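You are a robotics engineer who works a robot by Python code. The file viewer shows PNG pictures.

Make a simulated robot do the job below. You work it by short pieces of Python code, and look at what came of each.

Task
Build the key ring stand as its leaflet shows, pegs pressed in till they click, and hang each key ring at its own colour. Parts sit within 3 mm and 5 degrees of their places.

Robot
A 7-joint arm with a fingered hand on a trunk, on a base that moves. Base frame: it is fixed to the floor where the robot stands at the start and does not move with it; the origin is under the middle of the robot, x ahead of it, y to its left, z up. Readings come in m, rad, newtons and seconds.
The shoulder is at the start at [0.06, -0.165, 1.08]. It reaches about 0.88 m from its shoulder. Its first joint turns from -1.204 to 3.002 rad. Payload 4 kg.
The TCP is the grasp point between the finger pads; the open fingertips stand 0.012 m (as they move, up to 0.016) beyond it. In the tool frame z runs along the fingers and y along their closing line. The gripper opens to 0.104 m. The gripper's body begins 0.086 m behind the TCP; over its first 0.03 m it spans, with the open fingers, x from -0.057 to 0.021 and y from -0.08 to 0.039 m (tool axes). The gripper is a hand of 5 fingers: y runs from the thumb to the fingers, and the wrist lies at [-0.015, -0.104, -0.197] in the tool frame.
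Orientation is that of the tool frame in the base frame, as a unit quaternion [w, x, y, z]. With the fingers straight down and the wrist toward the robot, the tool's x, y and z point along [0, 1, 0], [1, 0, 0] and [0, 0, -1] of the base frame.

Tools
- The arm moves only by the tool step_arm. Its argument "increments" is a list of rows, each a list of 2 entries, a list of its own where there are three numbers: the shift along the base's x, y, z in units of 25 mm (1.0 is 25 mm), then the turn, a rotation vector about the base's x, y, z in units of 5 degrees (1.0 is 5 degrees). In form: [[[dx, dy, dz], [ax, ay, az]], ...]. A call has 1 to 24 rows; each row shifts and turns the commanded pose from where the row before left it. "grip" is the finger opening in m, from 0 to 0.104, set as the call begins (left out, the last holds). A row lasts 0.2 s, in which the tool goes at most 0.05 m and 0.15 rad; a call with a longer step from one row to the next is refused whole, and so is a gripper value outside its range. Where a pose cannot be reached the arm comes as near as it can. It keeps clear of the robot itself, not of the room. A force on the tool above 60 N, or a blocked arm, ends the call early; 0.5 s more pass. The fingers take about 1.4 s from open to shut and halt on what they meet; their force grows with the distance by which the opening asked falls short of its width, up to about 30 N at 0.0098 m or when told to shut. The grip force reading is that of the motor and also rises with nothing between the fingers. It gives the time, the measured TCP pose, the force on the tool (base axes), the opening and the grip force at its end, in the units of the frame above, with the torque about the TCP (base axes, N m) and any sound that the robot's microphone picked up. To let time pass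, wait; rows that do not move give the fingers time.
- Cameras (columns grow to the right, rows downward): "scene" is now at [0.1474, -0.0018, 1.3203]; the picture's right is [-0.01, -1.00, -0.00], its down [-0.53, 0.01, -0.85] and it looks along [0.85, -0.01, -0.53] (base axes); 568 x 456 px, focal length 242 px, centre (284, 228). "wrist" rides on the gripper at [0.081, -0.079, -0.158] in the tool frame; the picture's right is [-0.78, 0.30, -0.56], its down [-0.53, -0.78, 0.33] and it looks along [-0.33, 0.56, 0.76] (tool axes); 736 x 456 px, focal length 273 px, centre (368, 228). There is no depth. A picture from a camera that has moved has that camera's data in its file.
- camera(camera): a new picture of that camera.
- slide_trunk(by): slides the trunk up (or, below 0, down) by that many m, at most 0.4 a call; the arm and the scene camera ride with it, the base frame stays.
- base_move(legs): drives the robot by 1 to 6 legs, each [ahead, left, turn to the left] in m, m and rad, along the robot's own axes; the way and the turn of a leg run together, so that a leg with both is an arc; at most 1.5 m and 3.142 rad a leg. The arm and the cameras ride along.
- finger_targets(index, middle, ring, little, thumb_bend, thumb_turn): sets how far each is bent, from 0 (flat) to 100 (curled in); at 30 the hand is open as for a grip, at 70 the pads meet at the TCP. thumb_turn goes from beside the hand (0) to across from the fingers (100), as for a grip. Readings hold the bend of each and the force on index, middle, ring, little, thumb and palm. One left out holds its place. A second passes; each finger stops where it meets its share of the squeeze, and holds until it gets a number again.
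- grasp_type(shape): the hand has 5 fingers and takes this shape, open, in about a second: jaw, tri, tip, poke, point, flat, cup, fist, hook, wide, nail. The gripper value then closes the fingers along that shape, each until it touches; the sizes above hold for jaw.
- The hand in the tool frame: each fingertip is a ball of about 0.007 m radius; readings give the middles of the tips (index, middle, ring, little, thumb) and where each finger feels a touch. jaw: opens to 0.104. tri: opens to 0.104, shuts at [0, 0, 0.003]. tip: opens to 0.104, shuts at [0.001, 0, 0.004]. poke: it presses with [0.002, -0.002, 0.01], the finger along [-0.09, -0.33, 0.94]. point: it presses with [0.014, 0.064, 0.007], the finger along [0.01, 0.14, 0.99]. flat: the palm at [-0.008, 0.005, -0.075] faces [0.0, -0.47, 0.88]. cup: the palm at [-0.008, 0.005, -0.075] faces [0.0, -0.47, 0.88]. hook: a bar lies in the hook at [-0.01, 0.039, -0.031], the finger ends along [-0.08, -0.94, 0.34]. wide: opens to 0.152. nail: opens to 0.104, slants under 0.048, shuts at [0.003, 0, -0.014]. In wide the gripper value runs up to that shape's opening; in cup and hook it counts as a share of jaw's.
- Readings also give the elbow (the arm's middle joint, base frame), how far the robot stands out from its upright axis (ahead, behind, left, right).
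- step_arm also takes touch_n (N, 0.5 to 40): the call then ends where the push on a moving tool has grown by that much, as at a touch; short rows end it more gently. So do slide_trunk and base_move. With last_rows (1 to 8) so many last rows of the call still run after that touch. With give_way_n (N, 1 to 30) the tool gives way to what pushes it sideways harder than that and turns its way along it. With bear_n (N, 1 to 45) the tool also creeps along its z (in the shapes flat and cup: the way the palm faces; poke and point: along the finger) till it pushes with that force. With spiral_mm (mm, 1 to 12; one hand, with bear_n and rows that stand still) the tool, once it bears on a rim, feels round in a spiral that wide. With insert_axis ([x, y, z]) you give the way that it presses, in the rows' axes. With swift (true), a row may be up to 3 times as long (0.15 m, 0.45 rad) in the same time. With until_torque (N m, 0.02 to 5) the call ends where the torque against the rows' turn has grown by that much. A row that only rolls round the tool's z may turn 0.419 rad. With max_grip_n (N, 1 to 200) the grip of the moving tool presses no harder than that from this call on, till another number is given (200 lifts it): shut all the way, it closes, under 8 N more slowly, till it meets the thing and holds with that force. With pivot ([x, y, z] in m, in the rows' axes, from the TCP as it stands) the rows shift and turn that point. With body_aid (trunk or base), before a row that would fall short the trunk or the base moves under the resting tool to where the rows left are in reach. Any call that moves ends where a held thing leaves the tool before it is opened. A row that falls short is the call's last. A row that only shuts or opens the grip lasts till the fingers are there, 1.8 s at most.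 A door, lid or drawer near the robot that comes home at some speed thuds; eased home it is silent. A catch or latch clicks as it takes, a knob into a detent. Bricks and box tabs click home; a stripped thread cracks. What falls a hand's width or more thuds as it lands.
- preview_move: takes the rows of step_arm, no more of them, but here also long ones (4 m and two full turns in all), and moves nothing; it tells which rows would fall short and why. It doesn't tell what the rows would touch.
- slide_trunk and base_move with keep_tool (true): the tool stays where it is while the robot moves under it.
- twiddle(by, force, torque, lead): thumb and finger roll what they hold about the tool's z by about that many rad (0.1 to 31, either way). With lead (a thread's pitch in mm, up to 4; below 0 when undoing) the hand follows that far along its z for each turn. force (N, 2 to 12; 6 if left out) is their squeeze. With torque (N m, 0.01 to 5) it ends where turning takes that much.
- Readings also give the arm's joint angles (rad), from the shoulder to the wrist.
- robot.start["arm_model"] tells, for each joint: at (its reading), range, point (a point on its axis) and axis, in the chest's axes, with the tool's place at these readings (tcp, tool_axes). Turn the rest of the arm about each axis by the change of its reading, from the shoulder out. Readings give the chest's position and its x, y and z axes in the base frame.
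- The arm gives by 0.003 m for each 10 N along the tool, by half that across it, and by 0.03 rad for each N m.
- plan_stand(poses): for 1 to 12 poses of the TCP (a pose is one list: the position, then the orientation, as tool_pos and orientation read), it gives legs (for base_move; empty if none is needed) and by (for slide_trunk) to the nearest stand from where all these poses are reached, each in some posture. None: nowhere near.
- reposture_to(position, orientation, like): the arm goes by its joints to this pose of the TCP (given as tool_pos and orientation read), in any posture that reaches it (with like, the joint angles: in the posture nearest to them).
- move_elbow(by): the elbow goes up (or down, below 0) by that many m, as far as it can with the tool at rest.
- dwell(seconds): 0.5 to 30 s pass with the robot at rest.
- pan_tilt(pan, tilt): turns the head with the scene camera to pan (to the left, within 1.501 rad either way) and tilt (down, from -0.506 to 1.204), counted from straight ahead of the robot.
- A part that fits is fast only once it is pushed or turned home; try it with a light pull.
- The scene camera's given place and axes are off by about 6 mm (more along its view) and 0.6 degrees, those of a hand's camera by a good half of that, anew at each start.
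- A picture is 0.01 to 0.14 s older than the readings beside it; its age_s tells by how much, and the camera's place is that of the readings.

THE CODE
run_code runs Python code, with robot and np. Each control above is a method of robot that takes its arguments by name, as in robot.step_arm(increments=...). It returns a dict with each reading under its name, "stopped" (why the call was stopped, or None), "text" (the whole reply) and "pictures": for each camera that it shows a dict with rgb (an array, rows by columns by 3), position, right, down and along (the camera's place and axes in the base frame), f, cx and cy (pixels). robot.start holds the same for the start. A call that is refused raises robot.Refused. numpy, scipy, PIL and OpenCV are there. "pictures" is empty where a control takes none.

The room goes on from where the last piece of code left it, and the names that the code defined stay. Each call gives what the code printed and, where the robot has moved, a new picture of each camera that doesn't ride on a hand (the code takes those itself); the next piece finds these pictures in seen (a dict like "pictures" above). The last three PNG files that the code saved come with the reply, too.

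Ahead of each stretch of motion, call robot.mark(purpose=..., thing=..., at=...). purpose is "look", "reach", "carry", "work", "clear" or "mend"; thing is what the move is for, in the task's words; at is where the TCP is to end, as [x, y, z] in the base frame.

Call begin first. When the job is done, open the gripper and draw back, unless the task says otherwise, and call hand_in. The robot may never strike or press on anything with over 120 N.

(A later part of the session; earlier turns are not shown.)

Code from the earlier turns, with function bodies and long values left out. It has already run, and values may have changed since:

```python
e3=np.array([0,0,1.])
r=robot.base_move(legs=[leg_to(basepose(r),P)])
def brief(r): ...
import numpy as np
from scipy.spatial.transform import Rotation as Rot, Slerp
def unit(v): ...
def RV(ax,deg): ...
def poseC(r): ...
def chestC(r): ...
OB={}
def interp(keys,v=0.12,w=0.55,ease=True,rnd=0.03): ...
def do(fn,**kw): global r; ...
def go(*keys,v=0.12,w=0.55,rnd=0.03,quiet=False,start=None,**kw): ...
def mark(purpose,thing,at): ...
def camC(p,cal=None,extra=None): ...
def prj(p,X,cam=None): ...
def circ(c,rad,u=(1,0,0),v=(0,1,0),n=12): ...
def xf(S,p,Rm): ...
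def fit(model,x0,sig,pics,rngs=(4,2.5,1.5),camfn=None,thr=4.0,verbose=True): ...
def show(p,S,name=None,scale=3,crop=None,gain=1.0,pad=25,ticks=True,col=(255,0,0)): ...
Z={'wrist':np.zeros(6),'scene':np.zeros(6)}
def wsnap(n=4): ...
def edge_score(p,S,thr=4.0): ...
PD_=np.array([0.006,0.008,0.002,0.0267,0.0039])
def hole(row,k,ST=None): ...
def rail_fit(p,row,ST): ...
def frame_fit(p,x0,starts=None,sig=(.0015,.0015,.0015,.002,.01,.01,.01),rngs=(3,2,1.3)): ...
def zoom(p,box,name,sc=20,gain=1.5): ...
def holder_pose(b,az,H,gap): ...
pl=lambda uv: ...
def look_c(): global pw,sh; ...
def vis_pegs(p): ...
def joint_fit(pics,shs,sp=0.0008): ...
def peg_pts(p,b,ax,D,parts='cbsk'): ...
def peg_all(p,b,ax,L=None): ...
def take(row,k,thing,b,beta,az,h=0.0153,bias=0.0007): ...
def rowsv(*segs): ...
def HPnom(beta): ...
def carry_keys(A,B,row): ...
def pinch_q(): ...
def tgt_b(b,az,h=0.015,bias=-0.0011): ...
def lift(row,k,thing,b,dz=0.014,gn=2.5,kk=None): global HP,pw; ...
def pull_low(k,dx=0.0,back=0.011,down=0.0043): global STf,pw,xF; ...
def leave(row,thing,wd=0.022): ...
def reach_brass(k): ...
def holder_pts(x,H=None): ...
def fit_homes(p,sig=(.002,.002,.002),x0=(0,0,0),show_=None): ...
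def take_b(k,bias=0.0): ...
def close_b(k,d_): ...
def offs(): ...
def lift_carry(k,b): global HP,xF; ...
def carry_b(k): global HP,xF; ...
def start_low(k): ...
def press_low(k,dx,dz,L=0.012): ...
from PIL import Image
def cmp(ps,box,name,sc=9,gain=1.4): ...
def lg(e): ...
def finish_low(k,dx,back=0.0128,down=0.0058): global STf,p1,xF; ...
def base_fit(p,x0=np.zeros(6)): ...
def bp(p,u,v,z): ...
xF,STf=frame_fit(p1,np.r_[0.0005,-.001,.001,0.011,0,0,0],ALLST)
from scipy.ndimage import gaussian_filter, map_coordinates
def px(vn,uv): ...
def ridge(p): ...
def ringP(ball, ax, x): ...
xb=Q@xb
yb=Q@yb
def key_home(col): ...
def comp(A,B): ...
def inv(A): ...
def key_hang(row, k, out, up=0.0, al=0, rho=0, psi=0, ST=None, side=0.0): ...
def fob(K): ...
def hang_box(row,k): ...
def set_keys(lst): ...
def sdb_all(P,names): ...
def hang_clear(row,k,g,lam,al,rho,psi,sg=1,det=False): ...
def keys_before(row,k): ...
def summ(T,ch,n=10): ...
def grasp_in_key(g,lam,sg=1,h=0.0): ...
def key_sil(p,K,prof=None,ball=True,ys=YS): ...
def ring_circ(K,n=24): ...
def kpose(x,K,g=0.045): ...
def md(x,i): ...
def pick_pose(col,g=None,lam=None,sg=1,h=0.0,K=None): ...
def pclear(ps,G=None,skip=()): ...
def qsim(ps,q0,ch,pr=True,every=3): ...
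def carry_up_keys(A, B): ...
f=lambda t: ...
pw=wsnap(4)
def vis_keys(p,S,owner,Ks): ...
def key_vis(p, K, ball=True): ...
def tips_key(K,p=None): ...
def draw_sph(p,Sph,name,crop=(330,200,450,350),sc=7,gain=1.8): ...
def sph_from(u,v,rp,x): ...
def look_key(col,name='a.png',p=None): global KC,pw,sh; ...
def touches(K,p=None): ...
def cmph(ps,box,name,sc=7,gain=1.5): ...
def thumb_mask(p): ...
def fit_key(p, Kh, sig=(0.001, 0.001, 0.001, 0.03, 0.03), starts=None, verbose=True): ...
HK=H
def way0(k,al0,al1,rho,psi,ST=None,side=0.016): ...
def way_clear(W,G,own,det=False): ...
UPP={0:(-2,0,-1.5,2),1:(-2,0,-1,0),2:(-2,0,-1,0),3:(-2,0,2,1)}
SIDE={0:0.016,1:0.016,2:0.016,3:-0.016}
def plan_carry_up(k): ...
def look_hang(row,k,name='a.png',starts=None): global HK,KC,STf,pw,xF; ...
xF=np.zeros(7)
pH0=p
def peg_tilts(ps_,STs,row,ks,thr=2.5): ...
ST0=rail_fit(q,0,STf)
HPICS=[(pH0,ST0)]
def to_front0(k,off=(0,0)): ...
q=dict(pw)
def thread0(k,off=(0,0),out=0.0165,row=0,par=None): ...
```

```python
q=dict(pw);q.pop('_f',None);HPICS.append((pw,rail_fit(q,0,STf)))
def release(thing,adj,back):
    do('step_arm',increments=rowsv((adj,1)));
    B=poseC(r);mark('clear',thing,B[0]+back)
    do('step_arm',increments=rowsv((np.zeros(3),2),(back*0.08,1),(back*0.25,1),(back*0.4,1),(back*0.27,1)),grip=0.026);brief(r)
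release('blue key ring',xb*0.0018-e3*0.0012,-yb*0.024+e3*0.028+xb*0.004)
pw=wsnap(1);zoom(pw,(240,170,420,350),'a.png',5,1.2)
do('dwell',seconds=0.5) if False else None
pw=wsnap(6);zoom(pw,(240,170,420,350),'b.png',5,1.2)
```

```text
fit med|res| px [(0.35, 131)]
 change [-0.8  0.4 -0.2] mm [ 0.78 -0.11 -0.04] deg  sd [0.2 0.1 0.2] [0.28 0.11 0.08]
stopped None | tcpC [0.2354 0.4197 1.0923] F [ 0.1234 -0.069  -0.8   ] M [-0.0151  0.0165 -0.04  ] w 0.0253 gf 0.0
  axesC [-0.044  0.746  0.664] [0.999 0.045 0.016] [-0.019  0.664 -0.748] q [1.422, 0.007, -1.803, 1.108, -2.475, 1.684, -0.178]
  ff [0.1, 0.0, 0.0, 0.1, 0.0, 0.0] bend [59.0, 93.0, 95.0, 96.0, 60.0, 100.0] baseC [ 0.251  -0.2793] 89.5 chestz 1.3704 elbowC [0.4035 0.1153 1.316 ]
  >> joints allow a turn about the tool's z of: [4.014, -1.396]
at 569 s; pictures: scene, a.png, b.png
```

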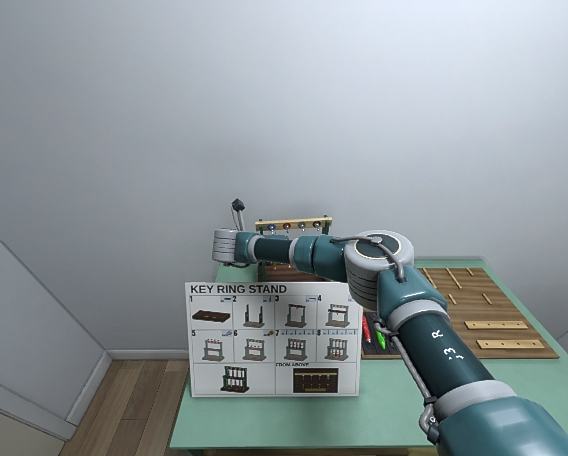

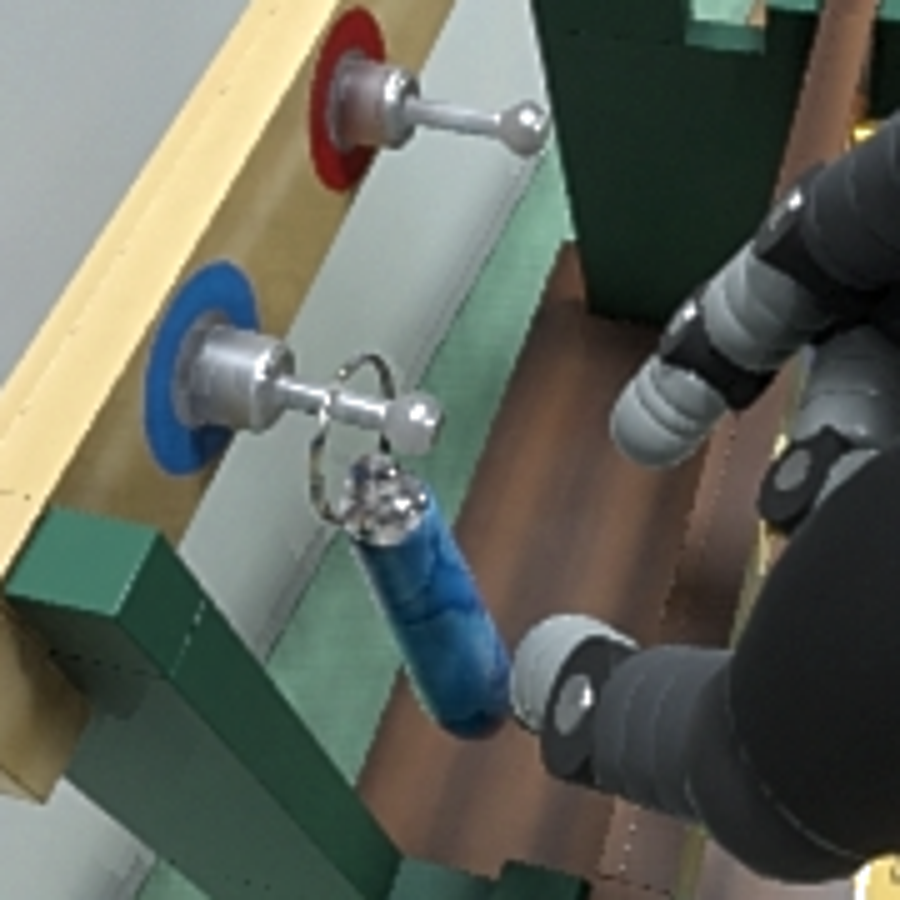

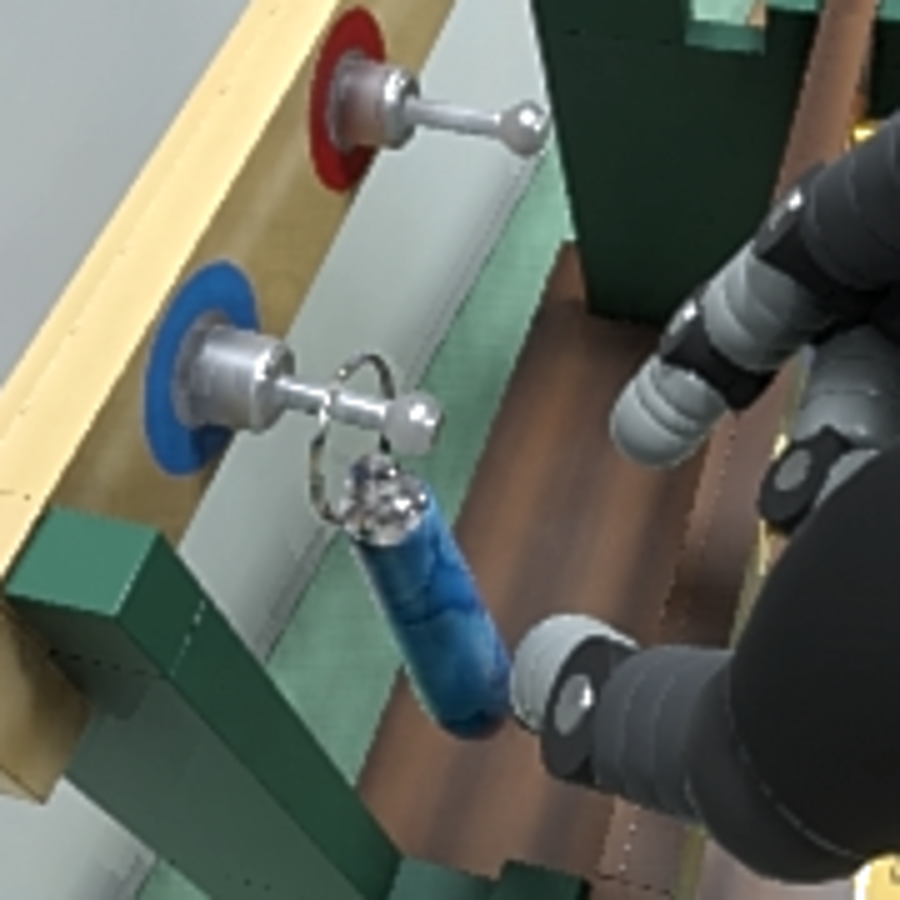

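```python
xF,STf=frame_fit(pw,xF,[np.r_[dx,dy,dz,0,0,0,0] for dx,dy,dz in ((0,0,0),(0.002,0,0),(-.002,0,0),(0,.002,0),(0,-.002,0))])
q=dict(pw);q.pop('_f',None);HPICS.append((pw,rail_fit(q,0,STf)))
def peg_tilts(ps_,STs,row,ks,thr=2.5,draw=None):
    out={}
    for k in ks:
        n_=len(ps_)
        def md(x,i):
            hp,n=hole(row,k,STs[i]);Rr=STs[i][3+row][1][1];ax=unit(Rr@np.array([x[0],x[1],1.0]));M=camC(ps_[i],Z)[1];o=M[:,:2]@x[5+2*i:7+2*i]
            return np.r_[peg_pts(ps_[i],hp+o+Rr@x[2:5],ax,PD_),xf(circ([0,0,0],0.0135,n=20),hp+o,Rr)]
        best=None
        for a,b_ in ((0,0),(-.05,0),(0,-.08),(-.05,-.05)):
            x,sd=fit(md,np.r_[a,b_,0,0,0,np.zeros(2*n_)],[.15,.15,.0003,.0003,.0005]+[.0008]*2*n_,ps_,(3,2,1.3),thr=thr,verbose=False);s_=sum(edge_score(p_,md(x,i),thr) for i,p_ in enumerate(ps_))
            if best is None or s_>best[0]: best=(s_,x,sd)
        s_,x,sd=best;out[k]=x;print(row,k,'tilt right,up deg',np.degrees(x[:2]).round(1),'sd',np.degrees(sd[:2]).round(1),'base',(x[2:5]*1000).round(1),'score',round(s_),'of',len(md(x,0))*len(ps_))
        if draw==k:
            ims=[]
            for i,p_ in enumerate(ps_):
                c=prj(p_,hole(row,k,STs[i])[0]+hole(row,k,STs[i])[1]*0.013)[0];show(p_,md(x,i),'t.png',scale=8,crop=(int(c[0]-42),int(c[1]-30),int(c[0]+42),int(c[1]+30)),gain=1.2);ims.append(Image.open('t.png').copy())
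            W=Image.new('RGB',(ims[0].width*2,ims[0].height*((len(ims)+1)//2)))
            for i,im_ in enumerate(ims): W.paste(im_,((i%2)*im_.width,(i//2)*im_.height))
            W.save('a.png');import os;os.remove('t.png')
    return out
TL=peg_tilts([a for a,_ in HPICS],[b_ for _,b_ in HPICS],0,range(4),draw=0)
```

```text
base shift [-0.6 -2.   0.9] yaw -0.3 sway 0.11 rock L,R [0.05 0.27] score 223
fit med|res| px [(0.35, 139)]
 change [-0.8  0.2 -0.1] mm [ 0.72 -0.15 -0.24] deg  sd [0.1 0.2 0.2] [0.29 0.13 0.1 ]
0 0 tilt right,up deg [-1.5 -4.1] sd [0.8 1.3] base [0.  0.  0.4] score 128 of 212
0 1 tilt right,up deg [-0.3 -1. ] sd [1.4 1.3] base [-0.   0.2 -0.4] score 113 of 212
0 2 tilt right,up deg [ 1.6 -0.2] sd [1.7 1.1] base [-0.   0.1 -0. ] score 136 of 212
0 3 tilt right,up deg [-8.8  2.8] sd [1.9 1.1] base [ 0.1  0.4 -0.7] score 118 of 212
at 569 s; pictures: a.png
```

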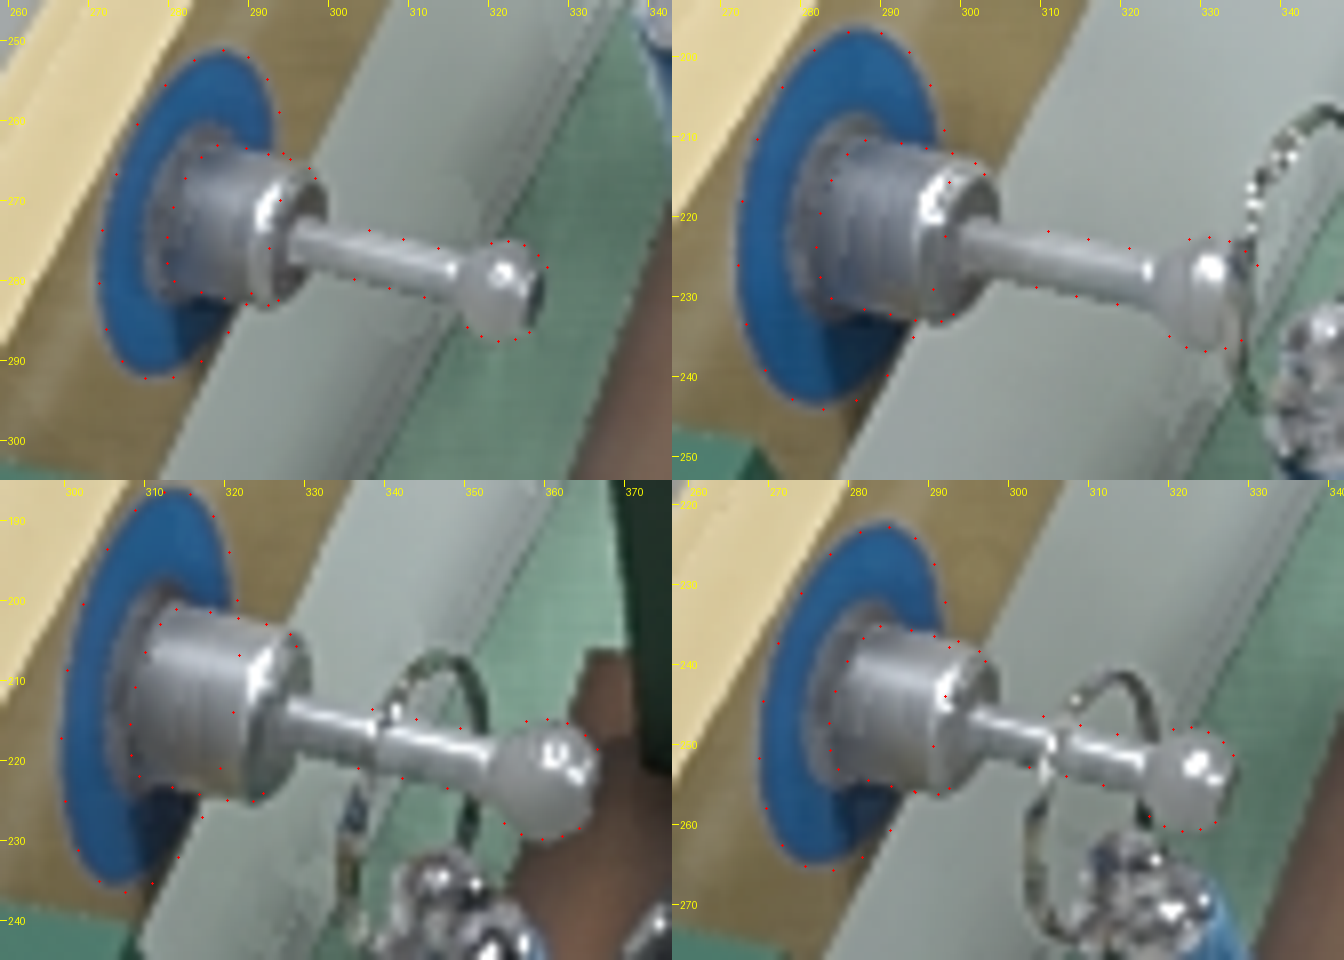

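```python
ST0=HPICS[-1][1];hp,n=hole(0,0,ST0);Rr=ST0[3][1][1];kn=hp+Rr@np.array([-0.0007,-0.0019,0.0271])
Rt=pw['tool'][1];PS=np.array([0.0005,-0.0005,0.0035])
tg=kn+n*0.0135-Rt@PS;print(tg,pw['tool'][0])
hang_box(0,0)
mark('mend','silver peg',tg-n*0.015)
mid=(pw['tool'][0]*0.4+tg*0.6+n*0.004,Rt);print(sorted(pclear(interp([pw['tool'],mid,(tg,Rt)],0.05,0.3,rnd=0.005)))[:3])
go(mid,(tg,Rt),start=pw['tool'],v=0.035,w=0.3,rnd=0.006,quiet=True,grip=0.0,max_grip_n=4);brief(r)
def look_push(name='a.png'):
    global pw,xF,STf,ST0
    pw=wsnap(4)
    xF,STf=frame_fit(pw,xF,[np.r_[dx,dy,0,0,0,a,b_] for dx,dy,a,b_ in ((0,0,0,0),(0.002,0,0,0),(-.002,0,0,0),(0,.002,0,0),(0,-.002,0,0),(0,0,.03,0.01),(0,0,.015,.015),(0,0,.035,.035),(0,0,-.035,-.035),(0,0,-.015,-.015))])
    q=dict(pw);q.pop('_f',None);ST0=rail_fit(q,0,STf);hp,n=hole(0,0,ST0);Rr=ST0[3][1][1]
    T=pw['tips'][[0,4]]@pw['tool'][1].T+pw['tool'][0];print(' tips vs hole',((T-hp)@Rr*1000).round(1).tolist(),'PS',(Rr.T@(pw['tool'][0]+pw['tool'][1]@PS-hp)*1000).round(1))
    c=prj(pw,hp+n*0.02)[0];show(pw,np.r_[peg_pts(pw,hp,n,PD_),xf(circ([0,0,0],0.0135,n=20),hp,Rr)],name,scale=9,crop=(int(c[0]-45),int(c[1]-35),int(c[0]+55),int(c[1]+45)),gain=1.2)
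look_push()
```

```text
[0.2248 0.4239 1.1299] [0.2333 0.4182 1.0931]
[(0.01, 'sp0', 24, 4), (0.013, 'sp0', 24, 3), (0.015, 'key00', 34, 0)]
stopped None | tcpC [0.2266 0.4261 1.1267] F [0.7571 0.6299 0.2   ] M [-0.0082  0.0289  0.03  ] w 0.0001 gf 4.5
  axesC [-0.045  0.748  0.662] [0.999 0.045 0.016] [-0.018  0.662 -0.749] q [1.477, -0.012, -1.773, 1.094, -2.442, 1.712, -0.223]
  ff [0.0, 0.0, 0.0, 0.1, 0.1, 0.1] bend [70.0, 98.0, 99.0, 100.0, 70.0, 100.0] baseC [ 0.251  -0.2793] 89.5 chestz 1.3704 elbowC [0.3959 0.1171 1.3311]
  >> joints allow a turn about the tool's z of: [4.014, -1.396]
 base shift [ 1.3 -2.1  0.3] yaw -0.29 sway 0.13 rock L,R [0.05 0.19] score 196
fit med|res| px [(0.39, 122)]
 change [-0.6  0.3 -0.3] mm [ 0.59 -0.19 -0.13] deg  sd [0.2 0.2 0.4] [0.29 0.18 0.11]
 tips vs hole [[3.8, -3.4, 38.6], [-7.5, -4.2, 41.9]] PS [-1.1 -3.9 40.2]
at 571 s; pictures: scene, a.png
```

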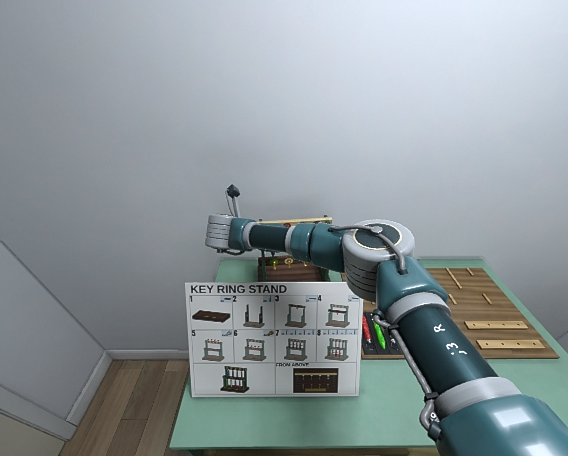

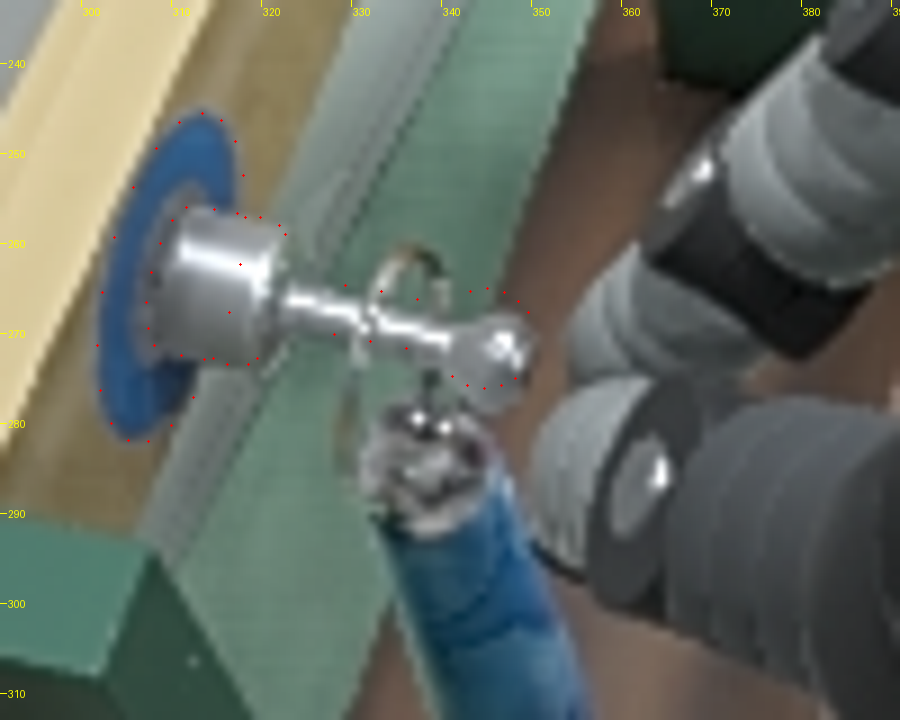

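```python
do('step_arm',increments=rowsv((xb*0.002+e3*0.0018+yb*0.002,1),(yb*0.003,2),(yb*0.011+e3*0.0025,6)),touch_n=3);brief(r)
look_push()
```

```text
stopped stopped in row 9: the force on the tool changed by as much as was asked; the commanded pose now lies on the row's line, as far along as the tool got | tcpC [0.2274 0.439  1.1303] F [ 0.0761 -2.4727  0.3   ] M [ 0.0069  0.0123 -0.01  ] w 0.0001 gf 2.8
  axesC [-0.045  0.748  0.662] [0.999 0.045 0.016] [-0.018  0.662 -0.749] q [1.48, -0.033, -1.773, 1.025, -2.438, 1.677, -0.258]
  ff [0.0, 0.1, 0.0, 0.0, 0.0, 0.0] bend [70.0, 97.0, 99.0, 100.0, 70.0, 100.0] baseC [ 0.251  -0.2793] 89.5 chestz 1.3704 elbowC [0.385  0.1169 1.3366]
  >> joints allow a turn about the tool's z of: [4.014, -1.396] | stopped in row 9: the force on the tool changed by as much as was asked; the commanded pose now lies on the row's line, as far along as the tool got
 base shift [ 1.1 -2.1  2.2] yaw -0.35 sway 0.03 rock L,R [2.08 1.59] score 169
fit med|res| px [(0.4, 123)]
 change [-0.7  0.2 -0. ] mm [ 0.58 -0.2  -0.14] deg  sd [0.2 0.2 0.4] [0.3  0.19 0.11]
 tips vs hole [[4.9, -1.4, 33.1], [-3.4, -2.4, 35.9]] PS [ 1.6 -1.9 34.9]
at 574 s; pictures: scene, a.png
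```

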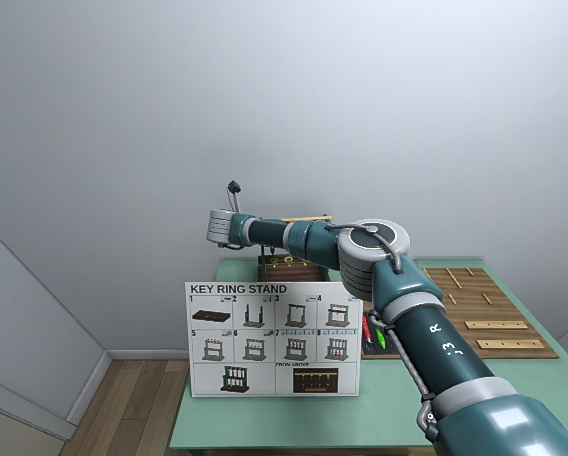

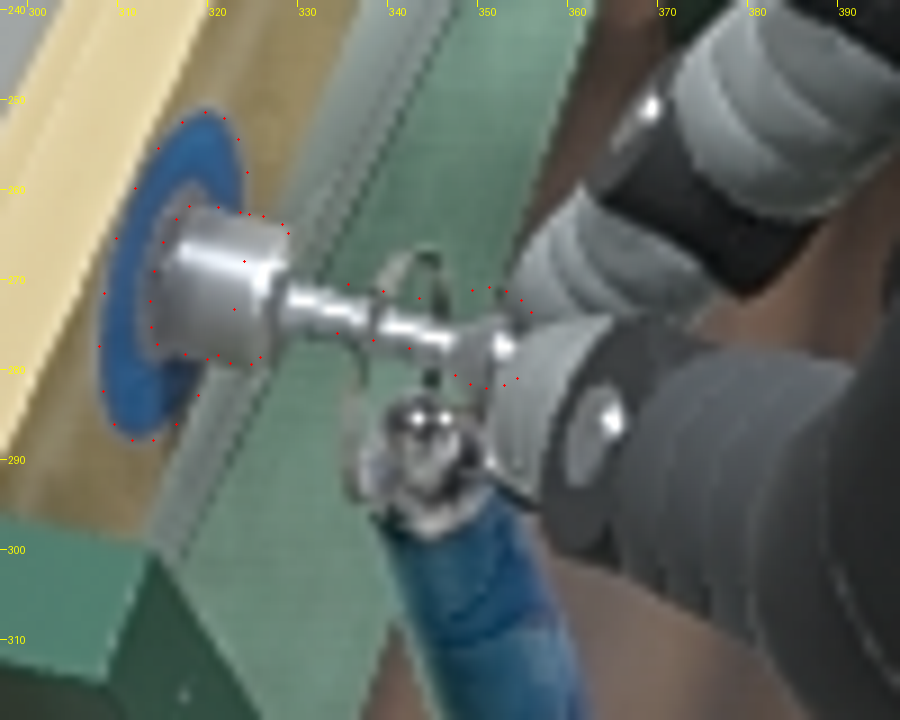

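```python
do('step_arm',increments=rowsv((yb*0.003+e3*0.002,3),(yb*0.0028+e3*0.0008,4),(np.zeros(3),2)));brief(r)
look_push()
```

```text
stopped None | tcpC [0.2271 0.4425 1.1352] F [ 0.3683 -6.4432  0.5   ] M [-0.0316  0.0015  0.01  ] w 0.0001 gf 4.0
  axesC [-0.047  0.749  0.661] [0.999 0.046 0.018] [-0.017  0.661 -0.75 ] q [1.484, -0.042, -1.772, 0.997, -2.433, 1.665, -0.276]
  ff [5.1, 0.0, 0.0, 0.1, 5.3, 0.0] bend [70.0, 98.0, 100.0, 100.0, 70.0, 100.0] baseC [ 0.2511 -0.2794] 89.5 chestz 1.3709 elbowC [0.3863 0.1162 1.3384]
  >> mean force: [-0.86, -6.29, 0.52] | touch: [[0.0008, -0.0005, 0.0065], -, -, -, [0.0002, -0.003, 0.0067]] | joints allow a turn about the tool's z of: [4.014, -1.396]
 base shift [ 0.7 -2.8  2.7] yaw -0.41 sway -0.07 rock L,R [2.16 2.09] score 165
fit med|res| px [(0.37, 119)]
 change [-0.4  0.7 -0.9] mm [ 0.63 -0.3  -0.24] deg  sd [0.2 0.2 0.4] [0.3  0.19 0.11]
 tips vs hole [[4.4, 1.9, 30.8], [-3.5, 0.9, 35.4]] PS [ 1.1  1.5 32.6]
at 576 s; pictures: scene, a.png
```

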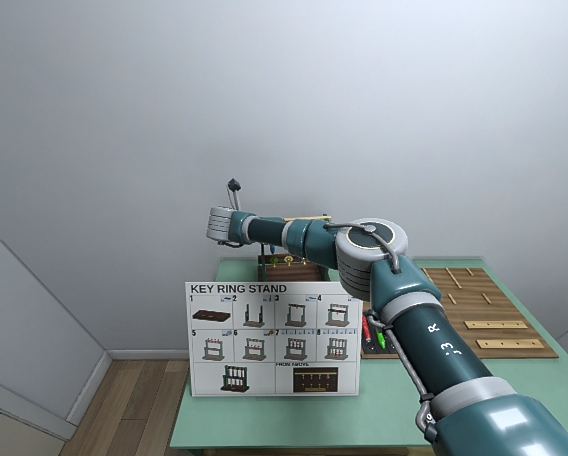

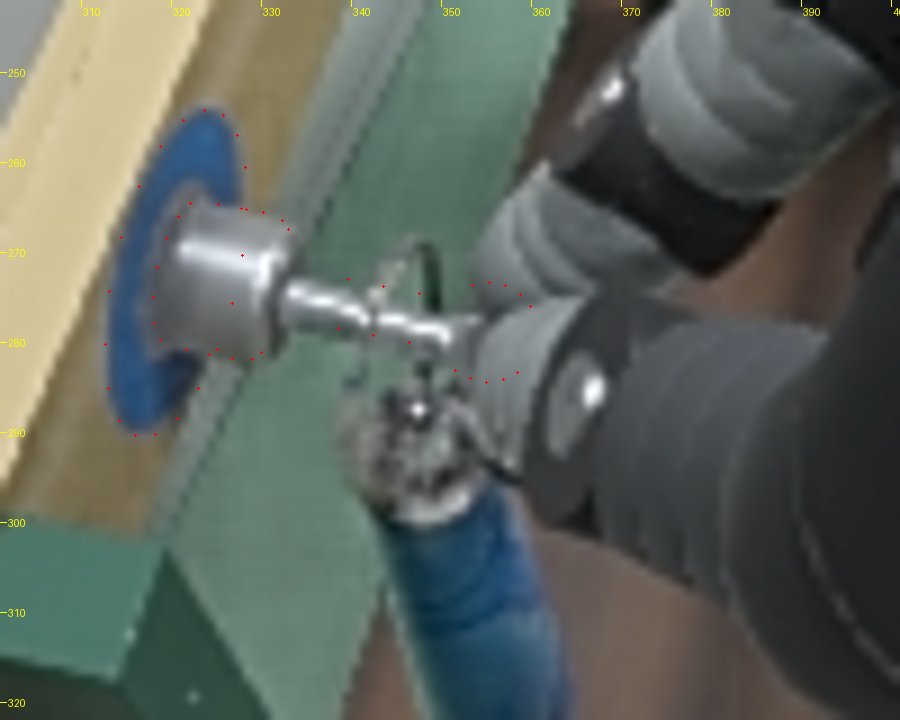

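```python
do('step_arm',increments=rowsv((-e3*0.003+yb*0.0005,2),(yb*0.0022,3),(np.zeros(3),2)));brief(r)
look_push()
```

```text
stopped None | tcpC [0.2257 0.444  1.1317] F [ 0.7658 -6.7464  3.2   ] M [-0.0207 -0.037  -0.01  ] w 0.0001 gf 4.1
  axesC [-0.045  0.748  0.662] [0.999 0.045 0.016] [-0.018  0.662 -0.749] q [1.48, -0.052, -1.773, 0.974, -2.436, 1.655, -0.279]
  ff [5.1, 0.1, 0.0, 0.1, 6.1, 0.0] bend [71.0, 98.0, 100.0, 100.0, 70.0, 100.0] baseC [ 0.251  -0.2793] 89.5 chestz 1.3709 elbowC [0.3819 0.1148 1.3359]
  >> mean force: [-1.14, -6.97, 3.52] | touch: [[0.0, -0.0003, 0.0053], -, -, -, [-0.0018, -0.0013, 0.0057]] | joints allow a turn about the tool's z of: [4.014, -1.396]
 base shift [-0.3 -2.   2.4] yaw -0.43 sway 0.13 rock L,R [2.14 2.12] score 165
fit med|res| px [(0.39, 114)]
 change [-0.9  0.3 -0.4] mm [ 0.38 -0.02 -0.04] deg  sd [0.2 0.2 0.4] [0.31 0.19 0.11]
 tips vs hole [[4.2, 0.1, 28.3], [-2.8, -2.6, 32.7]] PS [ 0.8 -0.4 30.1]
at 577 s; pictures: scene, a.png
```

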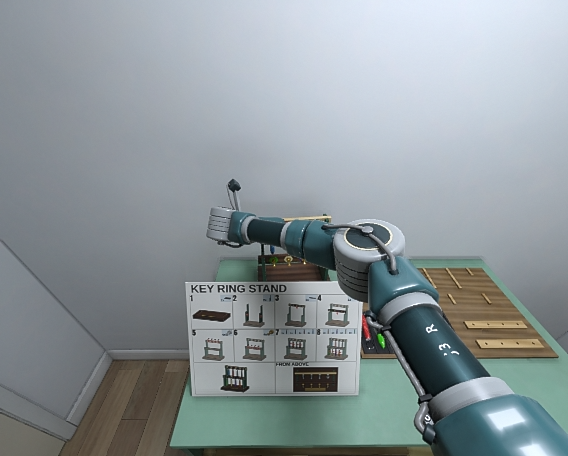

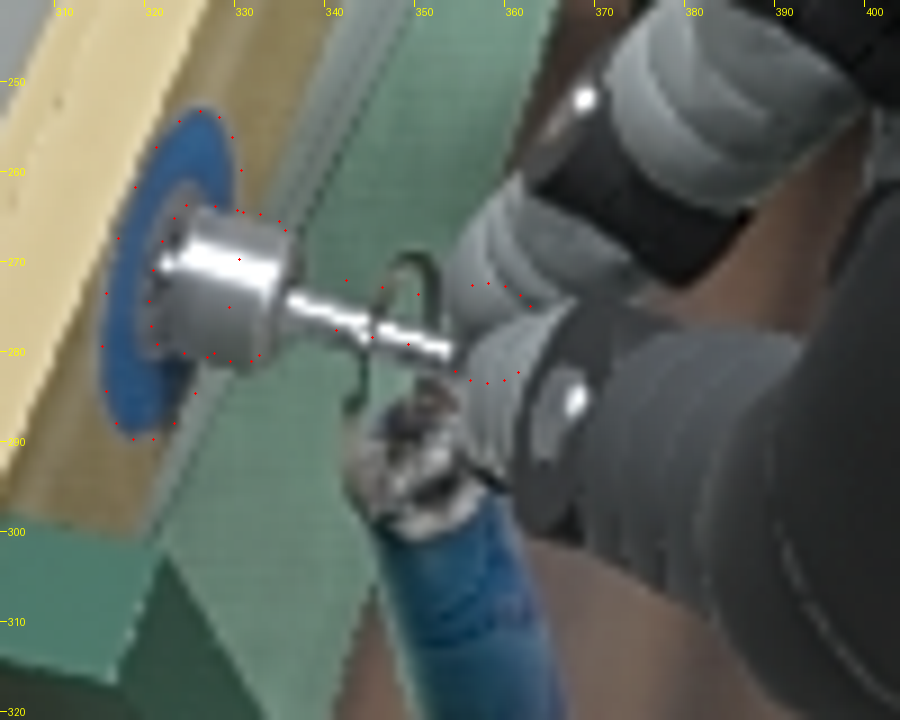

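```python
do('step_arm',increments=rowsv((e3*0.0045+yb*0.0008+xb*0.0006,4),(np.zeros(3),2)));brief(r)
look_push()
```

```text
stopped None | tcpC [0.2258 0.448  1.1362] F [-0.5393 -1.3997  1.8   ] M [ 0.0151 -0.0165 -0.04  ] w 0.0001 gf 4.0
  axesC [-0.045  0.749  0.661] [0.999 0.045 0.017] [-0.017  0.661 -0.75 ] q [1.487, -0.051, -1.772, 0.974, -2.433, 1.655, -0.286]
  ff [0.0, 0.1, 0.1, 0.0, 0.0, 0.0] bend [71.0, 98.0, 100.0, 100.0, 70.0, 100.0] baseC [ 0.251  -0.2792] 89.5 chestz 1.372 elbowC [0.3827 0.1162 1.3383]
  >> mean force: [-0.86, -1.33, 1.65] | joints allow a turn about the tool's z of: [4.014, -1.396]
 base shift [ 1.3 -2.7  2.4] yaw -0.45 sway 0.83 rock L,R [2.15 1.79] score 166
fit med|res| px [(0.36, 114)]
 change [-0.7  0.3 -0.5] mm [ 0.5  -0.15 -0.06] deg  sd [0.2 0.2 0.4] [0.3  0.2  0.11]
 tips vs hole [[-0.1, 5.4, 24.5], [-6.7, 3.1, 29.2]] PS [-1.8  3.5 25.7]
at 579 s; pictures: scene, a.png
```

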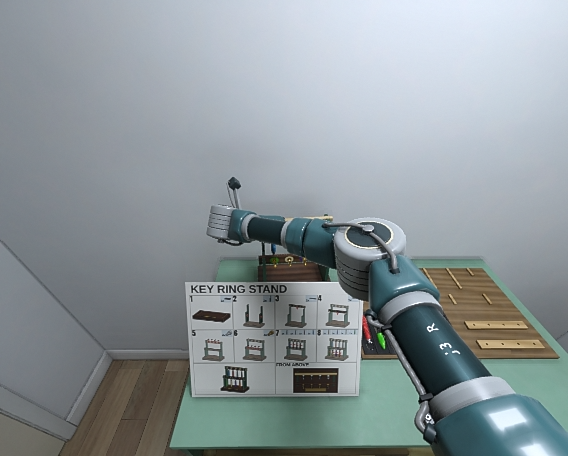

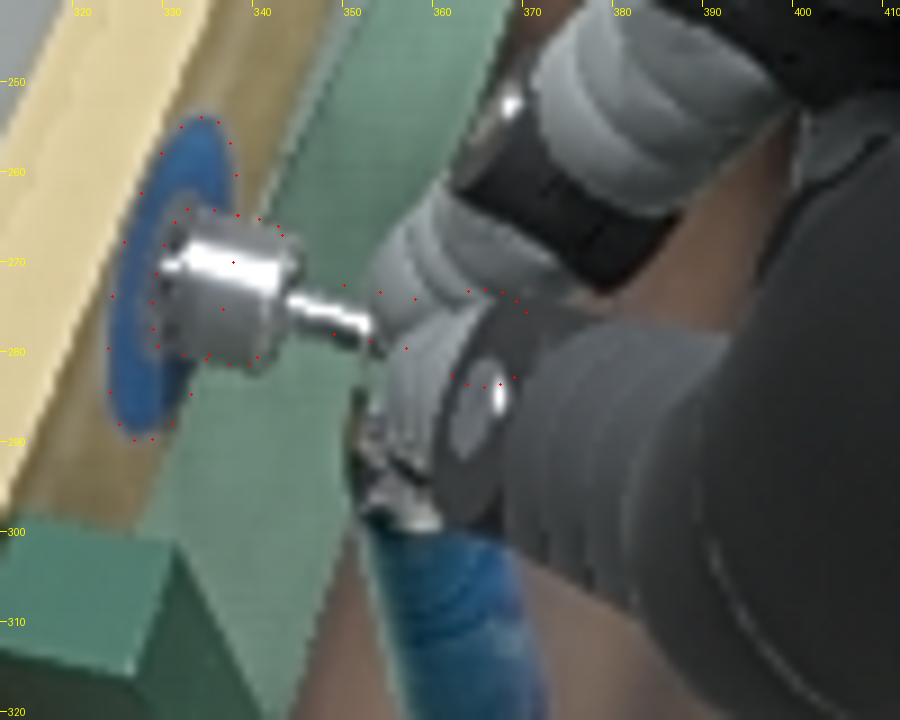

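```python
do('step_arm',increments=rowsv((-yb*0.006,2),(-yb*0.012-e3*0.001,4),(-yb*0.008-e3*0.002,2),(np.zeros(3),1)));brief(r)
look_push('b.png')
TL=peg_tilts([pw],[ST0],0,[0,1])
zoom(pw,(290,235,380,315),'a.png',12,1.2)
```

```text
stopped None | tcpC [0.231  0.4221 1.1327] F [0.2379 1.7301 0.6   ] M [-0.0343  0.0111  0.01  ] w 0.0001 gf 3.6
  axesC [-0.045  0.746  0.664] [0.999 0.044 0.018] [-0.016  0.664 -0.747] q [1.491, 0.007, -1.777, 1.131, -2.431, 1.724, -0.215]
  ff [0.1, 0.0, 0.0, 0.0, 0.0, 0.0] bend [71.0, 97.0, 99.0, 100.0, 70.0, 100.0] baseC [ 0.251  -0.2793] 89.5 chestz 1.3721 elbowC [0.4021 0.12   1.3411]
  >> joints allow a turn about the tool's z of: [4.014, -1.396]
 base shift [-1.4 -2.3  0.6] yaw -0.5 sway 0.69 rock L,R [-0.04  0.27] score 170
fit med|res| px [(0.41, 122)]
 change [-1.6  0.3 -0.3] mm [ 0.58 -0.17 -0.26] deg  sd [0.2 0.2 0.4] [0.3  0.19 0.11]
 tips vs hole [[4.2, 3.5, 43.5], [-1.3, -0.2, 46.0]] PS [ 2.7  1.8 43.7]
0 0 tilt right,up deg [ -0.4 -11.5] sd [1.5 3.4] base [ 0.  -0.1  0.2] score 29 of 53
0 1 tilt right,up deg [-2.3  1.4] sd [2.2 3. ] base [-0.  0. -0.] score 30 of 53
at 581 s; pictures: scene, b.png, a.png
```

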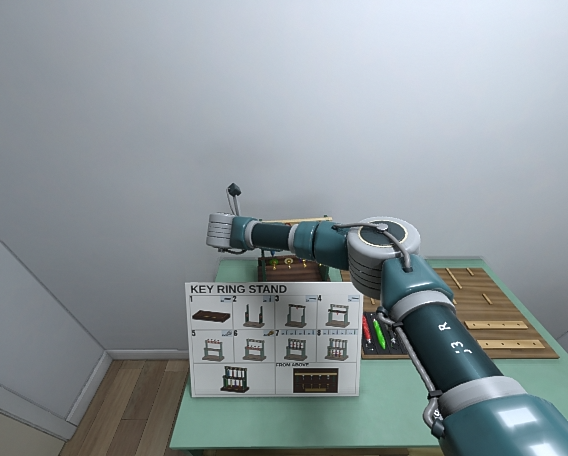

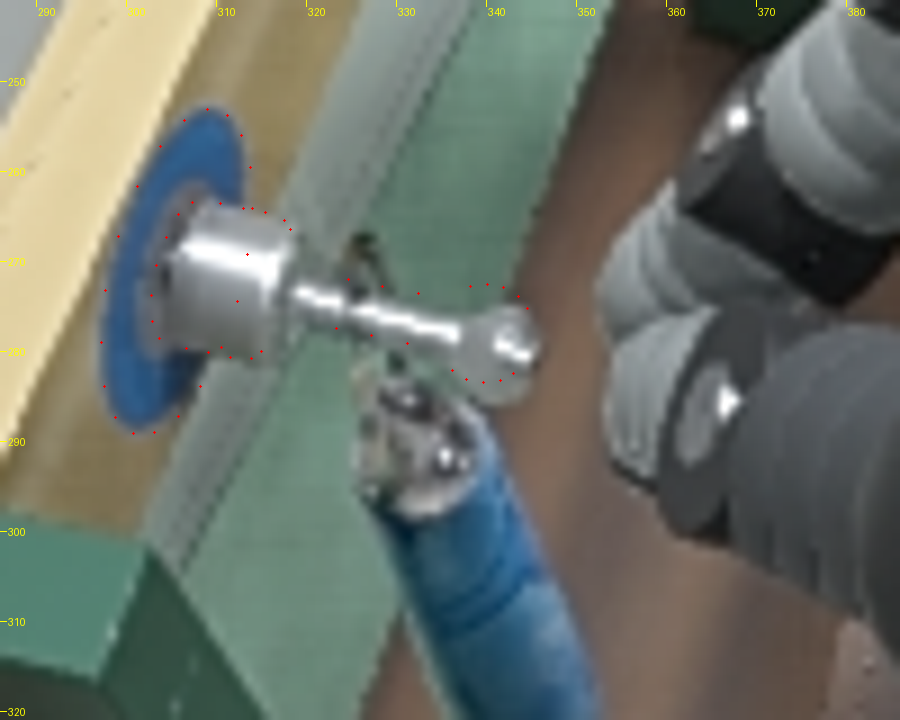

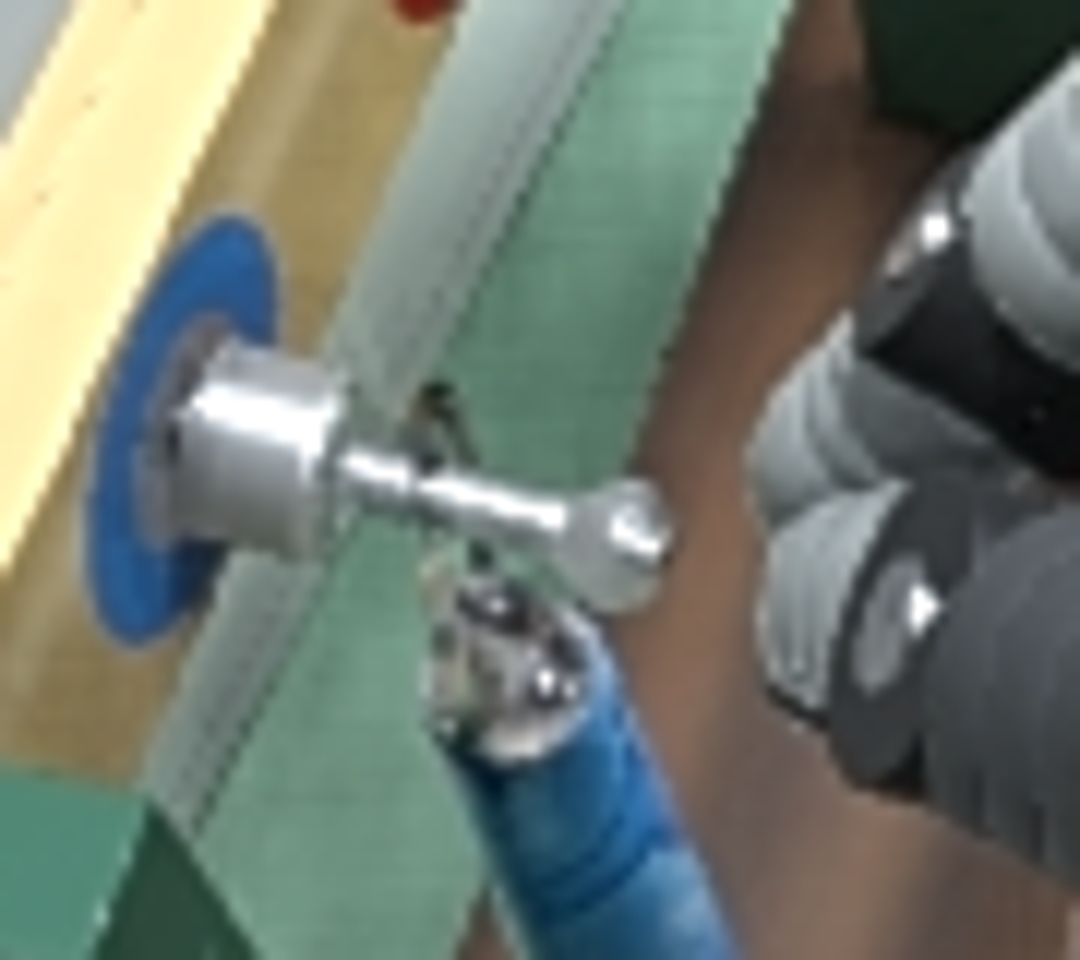

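```python
p=wsnap(8);pw=p
def ring_roll(p,K,rng=np.arange(-60,61,3),show_=False):
    g=p['rgb'].astype(float);rg=np.abs(np.stack([gaussian_filter(g[...,c],0.5)-gaussian_filter(g[...,c],1.8) for c in range(3)],2)).mean(2);out=[]
    for a in rng:
        K2=(K[0],RV(K[1][:,1],a)@K[1]);U=prj(p,ring_circ(K2,48)[:,:3]);L=((ring_circ(K2,48)[:,:3]-K[0])@K[1][:,1]<-0.002)
        out.append(max(np.minimum(map_coordinates(rg,[U[L,1]+dv,U[L,0]+du],order=1),14).mean() for du in (-.7,0,.7) for dv in (-.7,0,.7)))
    out=np.array(out);return rng[out.argmax()],out
Kh=key_hang(0,0,0.0135,-0.0105,0,0,0,ST0)
K2,H2,S=fit_key(p,comp(inv(p['tool']),Kh),sig=(.002,.002,.001,.03,.03),starts=((0,0),(.04,0),(-.04,0),(0,.04),(0,-.04)))
hp,n=hole(0,0,ST0);Rr=ST0[3][1][1];print('ring centre',(Rr.T@(K2[0]-K2[1][:,1]*0.01-hp)*1000).round(1),Rr.T@K2[1][:,1])
a,o=ring_roll(p,K2);print(a,o.round(1))
K3=(K2[0],RV(K2[1][:,1],a)@K2[1])
show(p,np.r_[S,ring_circ(K3)],'a.png',scale=9,crop=(290,245,385,355),gain=1.2);zoom(p,(305,255,355,305),'b.png',18,1.3)
```

```text
key change [-1.3  0.5  1.6] [ 0.7 -0.5] score 36 of 64 | pinch in key [ -0.3 -22.2  28.5] t in tool [-0.666 -0.025  0.745]
ring centre [  1.2 -11.   15.2] [-0.0122 -0.9999  0.0115]
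-54 [12.5 12.8 13.3 13.1 12.6 13.  13.1 12.9 12.8 13.  11.8 11.8 12.1 12.  10.8 10.1  9.4  8.7  8.1  7.4  6.2  5.5  5.   5.   5.   5.   4.9  4.7  4.8
  4.8  4.9  5.   5.2  5.3  5.7  6.3  6.9  7.3  7.8  8.3  8.7]
at 581 s; pictures: a.png, b.png
```

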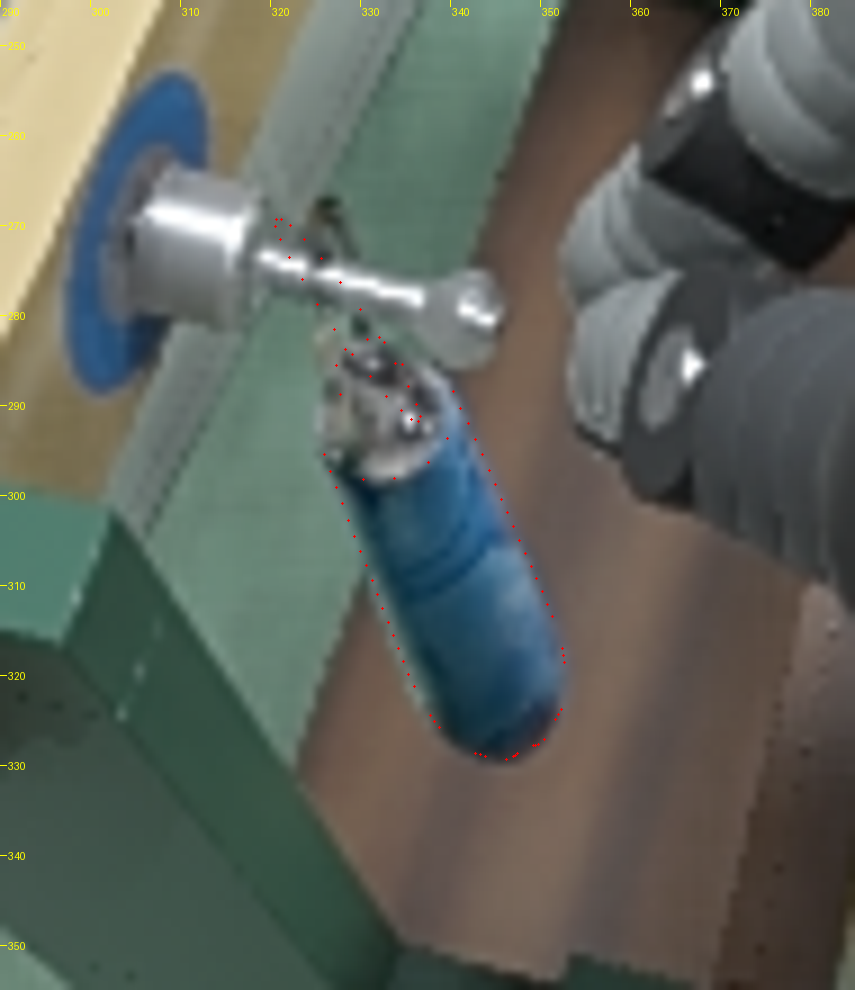

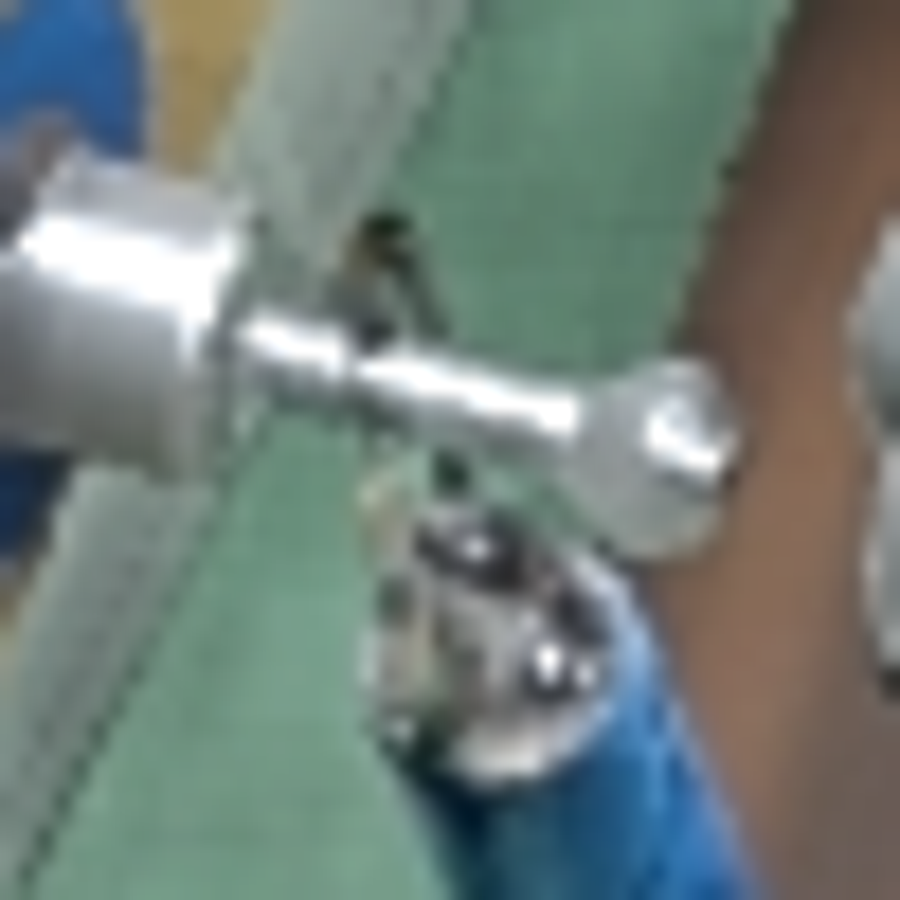

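```python
for a in (0,-10,-20,-30):
    U=prj(p,ring_circ((K2[0],RV(K2[1][:,1],a)@K2[1]),72)[:,:3]);print(a,U[U[:,1].argmin()].round(1),U[U[:,1].argmax()].round(1))
KB=(K2[0],RV(K2[1][:,1],-24)@K2[1])
Kg=(K2[0],RV(K2[1][:,1],-10)@K2[1]);T=comp(Kg,grasp_in_key(0.047,48,1));print(T[1].T.round(2))
OB.pop('key00',None)
B=pw['tool'];sl=Slerp([0,1],Rot.from_matrix([B[1],T[1]]))
Ks=[(T[0]+n*0.027+e3*0.036,sl(0.6).as_matrix()),(T[0]+n*0.015+e3*0.012,T[1]),(T[0]+n*0.004+e3*0.002,T[1])]
ps=interp([B]+Ks,0.06,0.3,rnd=0.006);print(len(ps),sorted(pclear(ps))[:5],pclear([T]));Q=qsim(ps,r['joint angles'],chestC(r),pr=False);print(Q[-1].round(3))
```

```text
0 [331.3 267. ] [325.5 294.4]
-10 [329.3 266.8] [327.6 294.7]
-20 [327.3 266.9] [329.8 294.6]
-30 [325.3 267.3] [331.9 294.2]
[[-0.17  0.73  0.67]
 [ 0.98  0.21  0.01]
 [-0.13  0.66 -0.74]]
8 [(0.007, 'PL1', 34, 7), (0.01, 'PL1', 34, 6), (0.011, 'sp0', 34, 0), (0.014, 'sp0', 34, 1), (0.015, 'sp1', 30, 5)] [(0.005, 'PL1', 34, 0)]
[ 1.395  0.016 -1.854  1.048 -2.528  1.473 -0.26   0.     0.405  0.116  1.306  0.024]
at 581 s; pictures: none, as the robot has not moved
```

```python
mark('mend','blue key ring',T[0])
go(*Ks,start=B,v=0.045,w=0.3,rnd=0.006,quiet=True,grip=0.026);brief(r)
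def look_free(K,name='a.png'):
    global pw
    pw=wsnap(4);q=dict(pw)
    K2,H2,S=fit_key(pw,comp(inv(pw['tool']),K),sig=(.0012,.0012,.001,.012,.012));tips_key(K2)
    show(pw,np.r_[S,ring_circ(K2)],name,scale=7,crop=(295,185,400,330),gain=1.2);return K2
KB=(K2[0],RV(K2[1][:,1],-18)@K2[1]);KB=look_free(KB)
T=comp((KB[0],RV(KB[1][:,1],8)@KB[1]),grasp_in_key(0.047,48,1));print((T[0]-pw['tool'][0])*1000)
```

```text
stopped None | tcpC [0.2272 0.4466 1.0643] F [-0.0925  1.4288 -0.1   ] M [-0.0427 -0.0329  0.    ] w 0.0259 gf 0.0
  axesC [-0.169  0.728  0.665] [0.978 0.207 0.023] [-0.121  0.654 -0.747] q [1.398, 0.007, -1.862, 1.038, -2.525, 1.478, -0.26]
  ff [0.0, 0.1, 0.0, 0.0, 0.0, 0.0] bend [60.0, 93.0, 95.0, 96.0, 60.0, 100.0] baseC [ 0.251  -0.2793] 89.5 chestz 1.3714 elbowC [0.4022 0.1133 1.3075]
  >> joints allow a turn about the tool's z of: [4.363, -1.047]
 key change [-0.7  0.4  0. ] [-1.1  0.1] score 20 of 64 | pinch in key [ 1.5 46.8  3.6] t in tool [-0.654 -0.034  0.756]
 tips in key frame (across, along, above) mm [[-20.4, 45.8, 6.1], [20.4, 47.1, 0.8]]
[ 0.0072  3.8505 -0.1951]
at 584 s; pictures: scene, a.png
```

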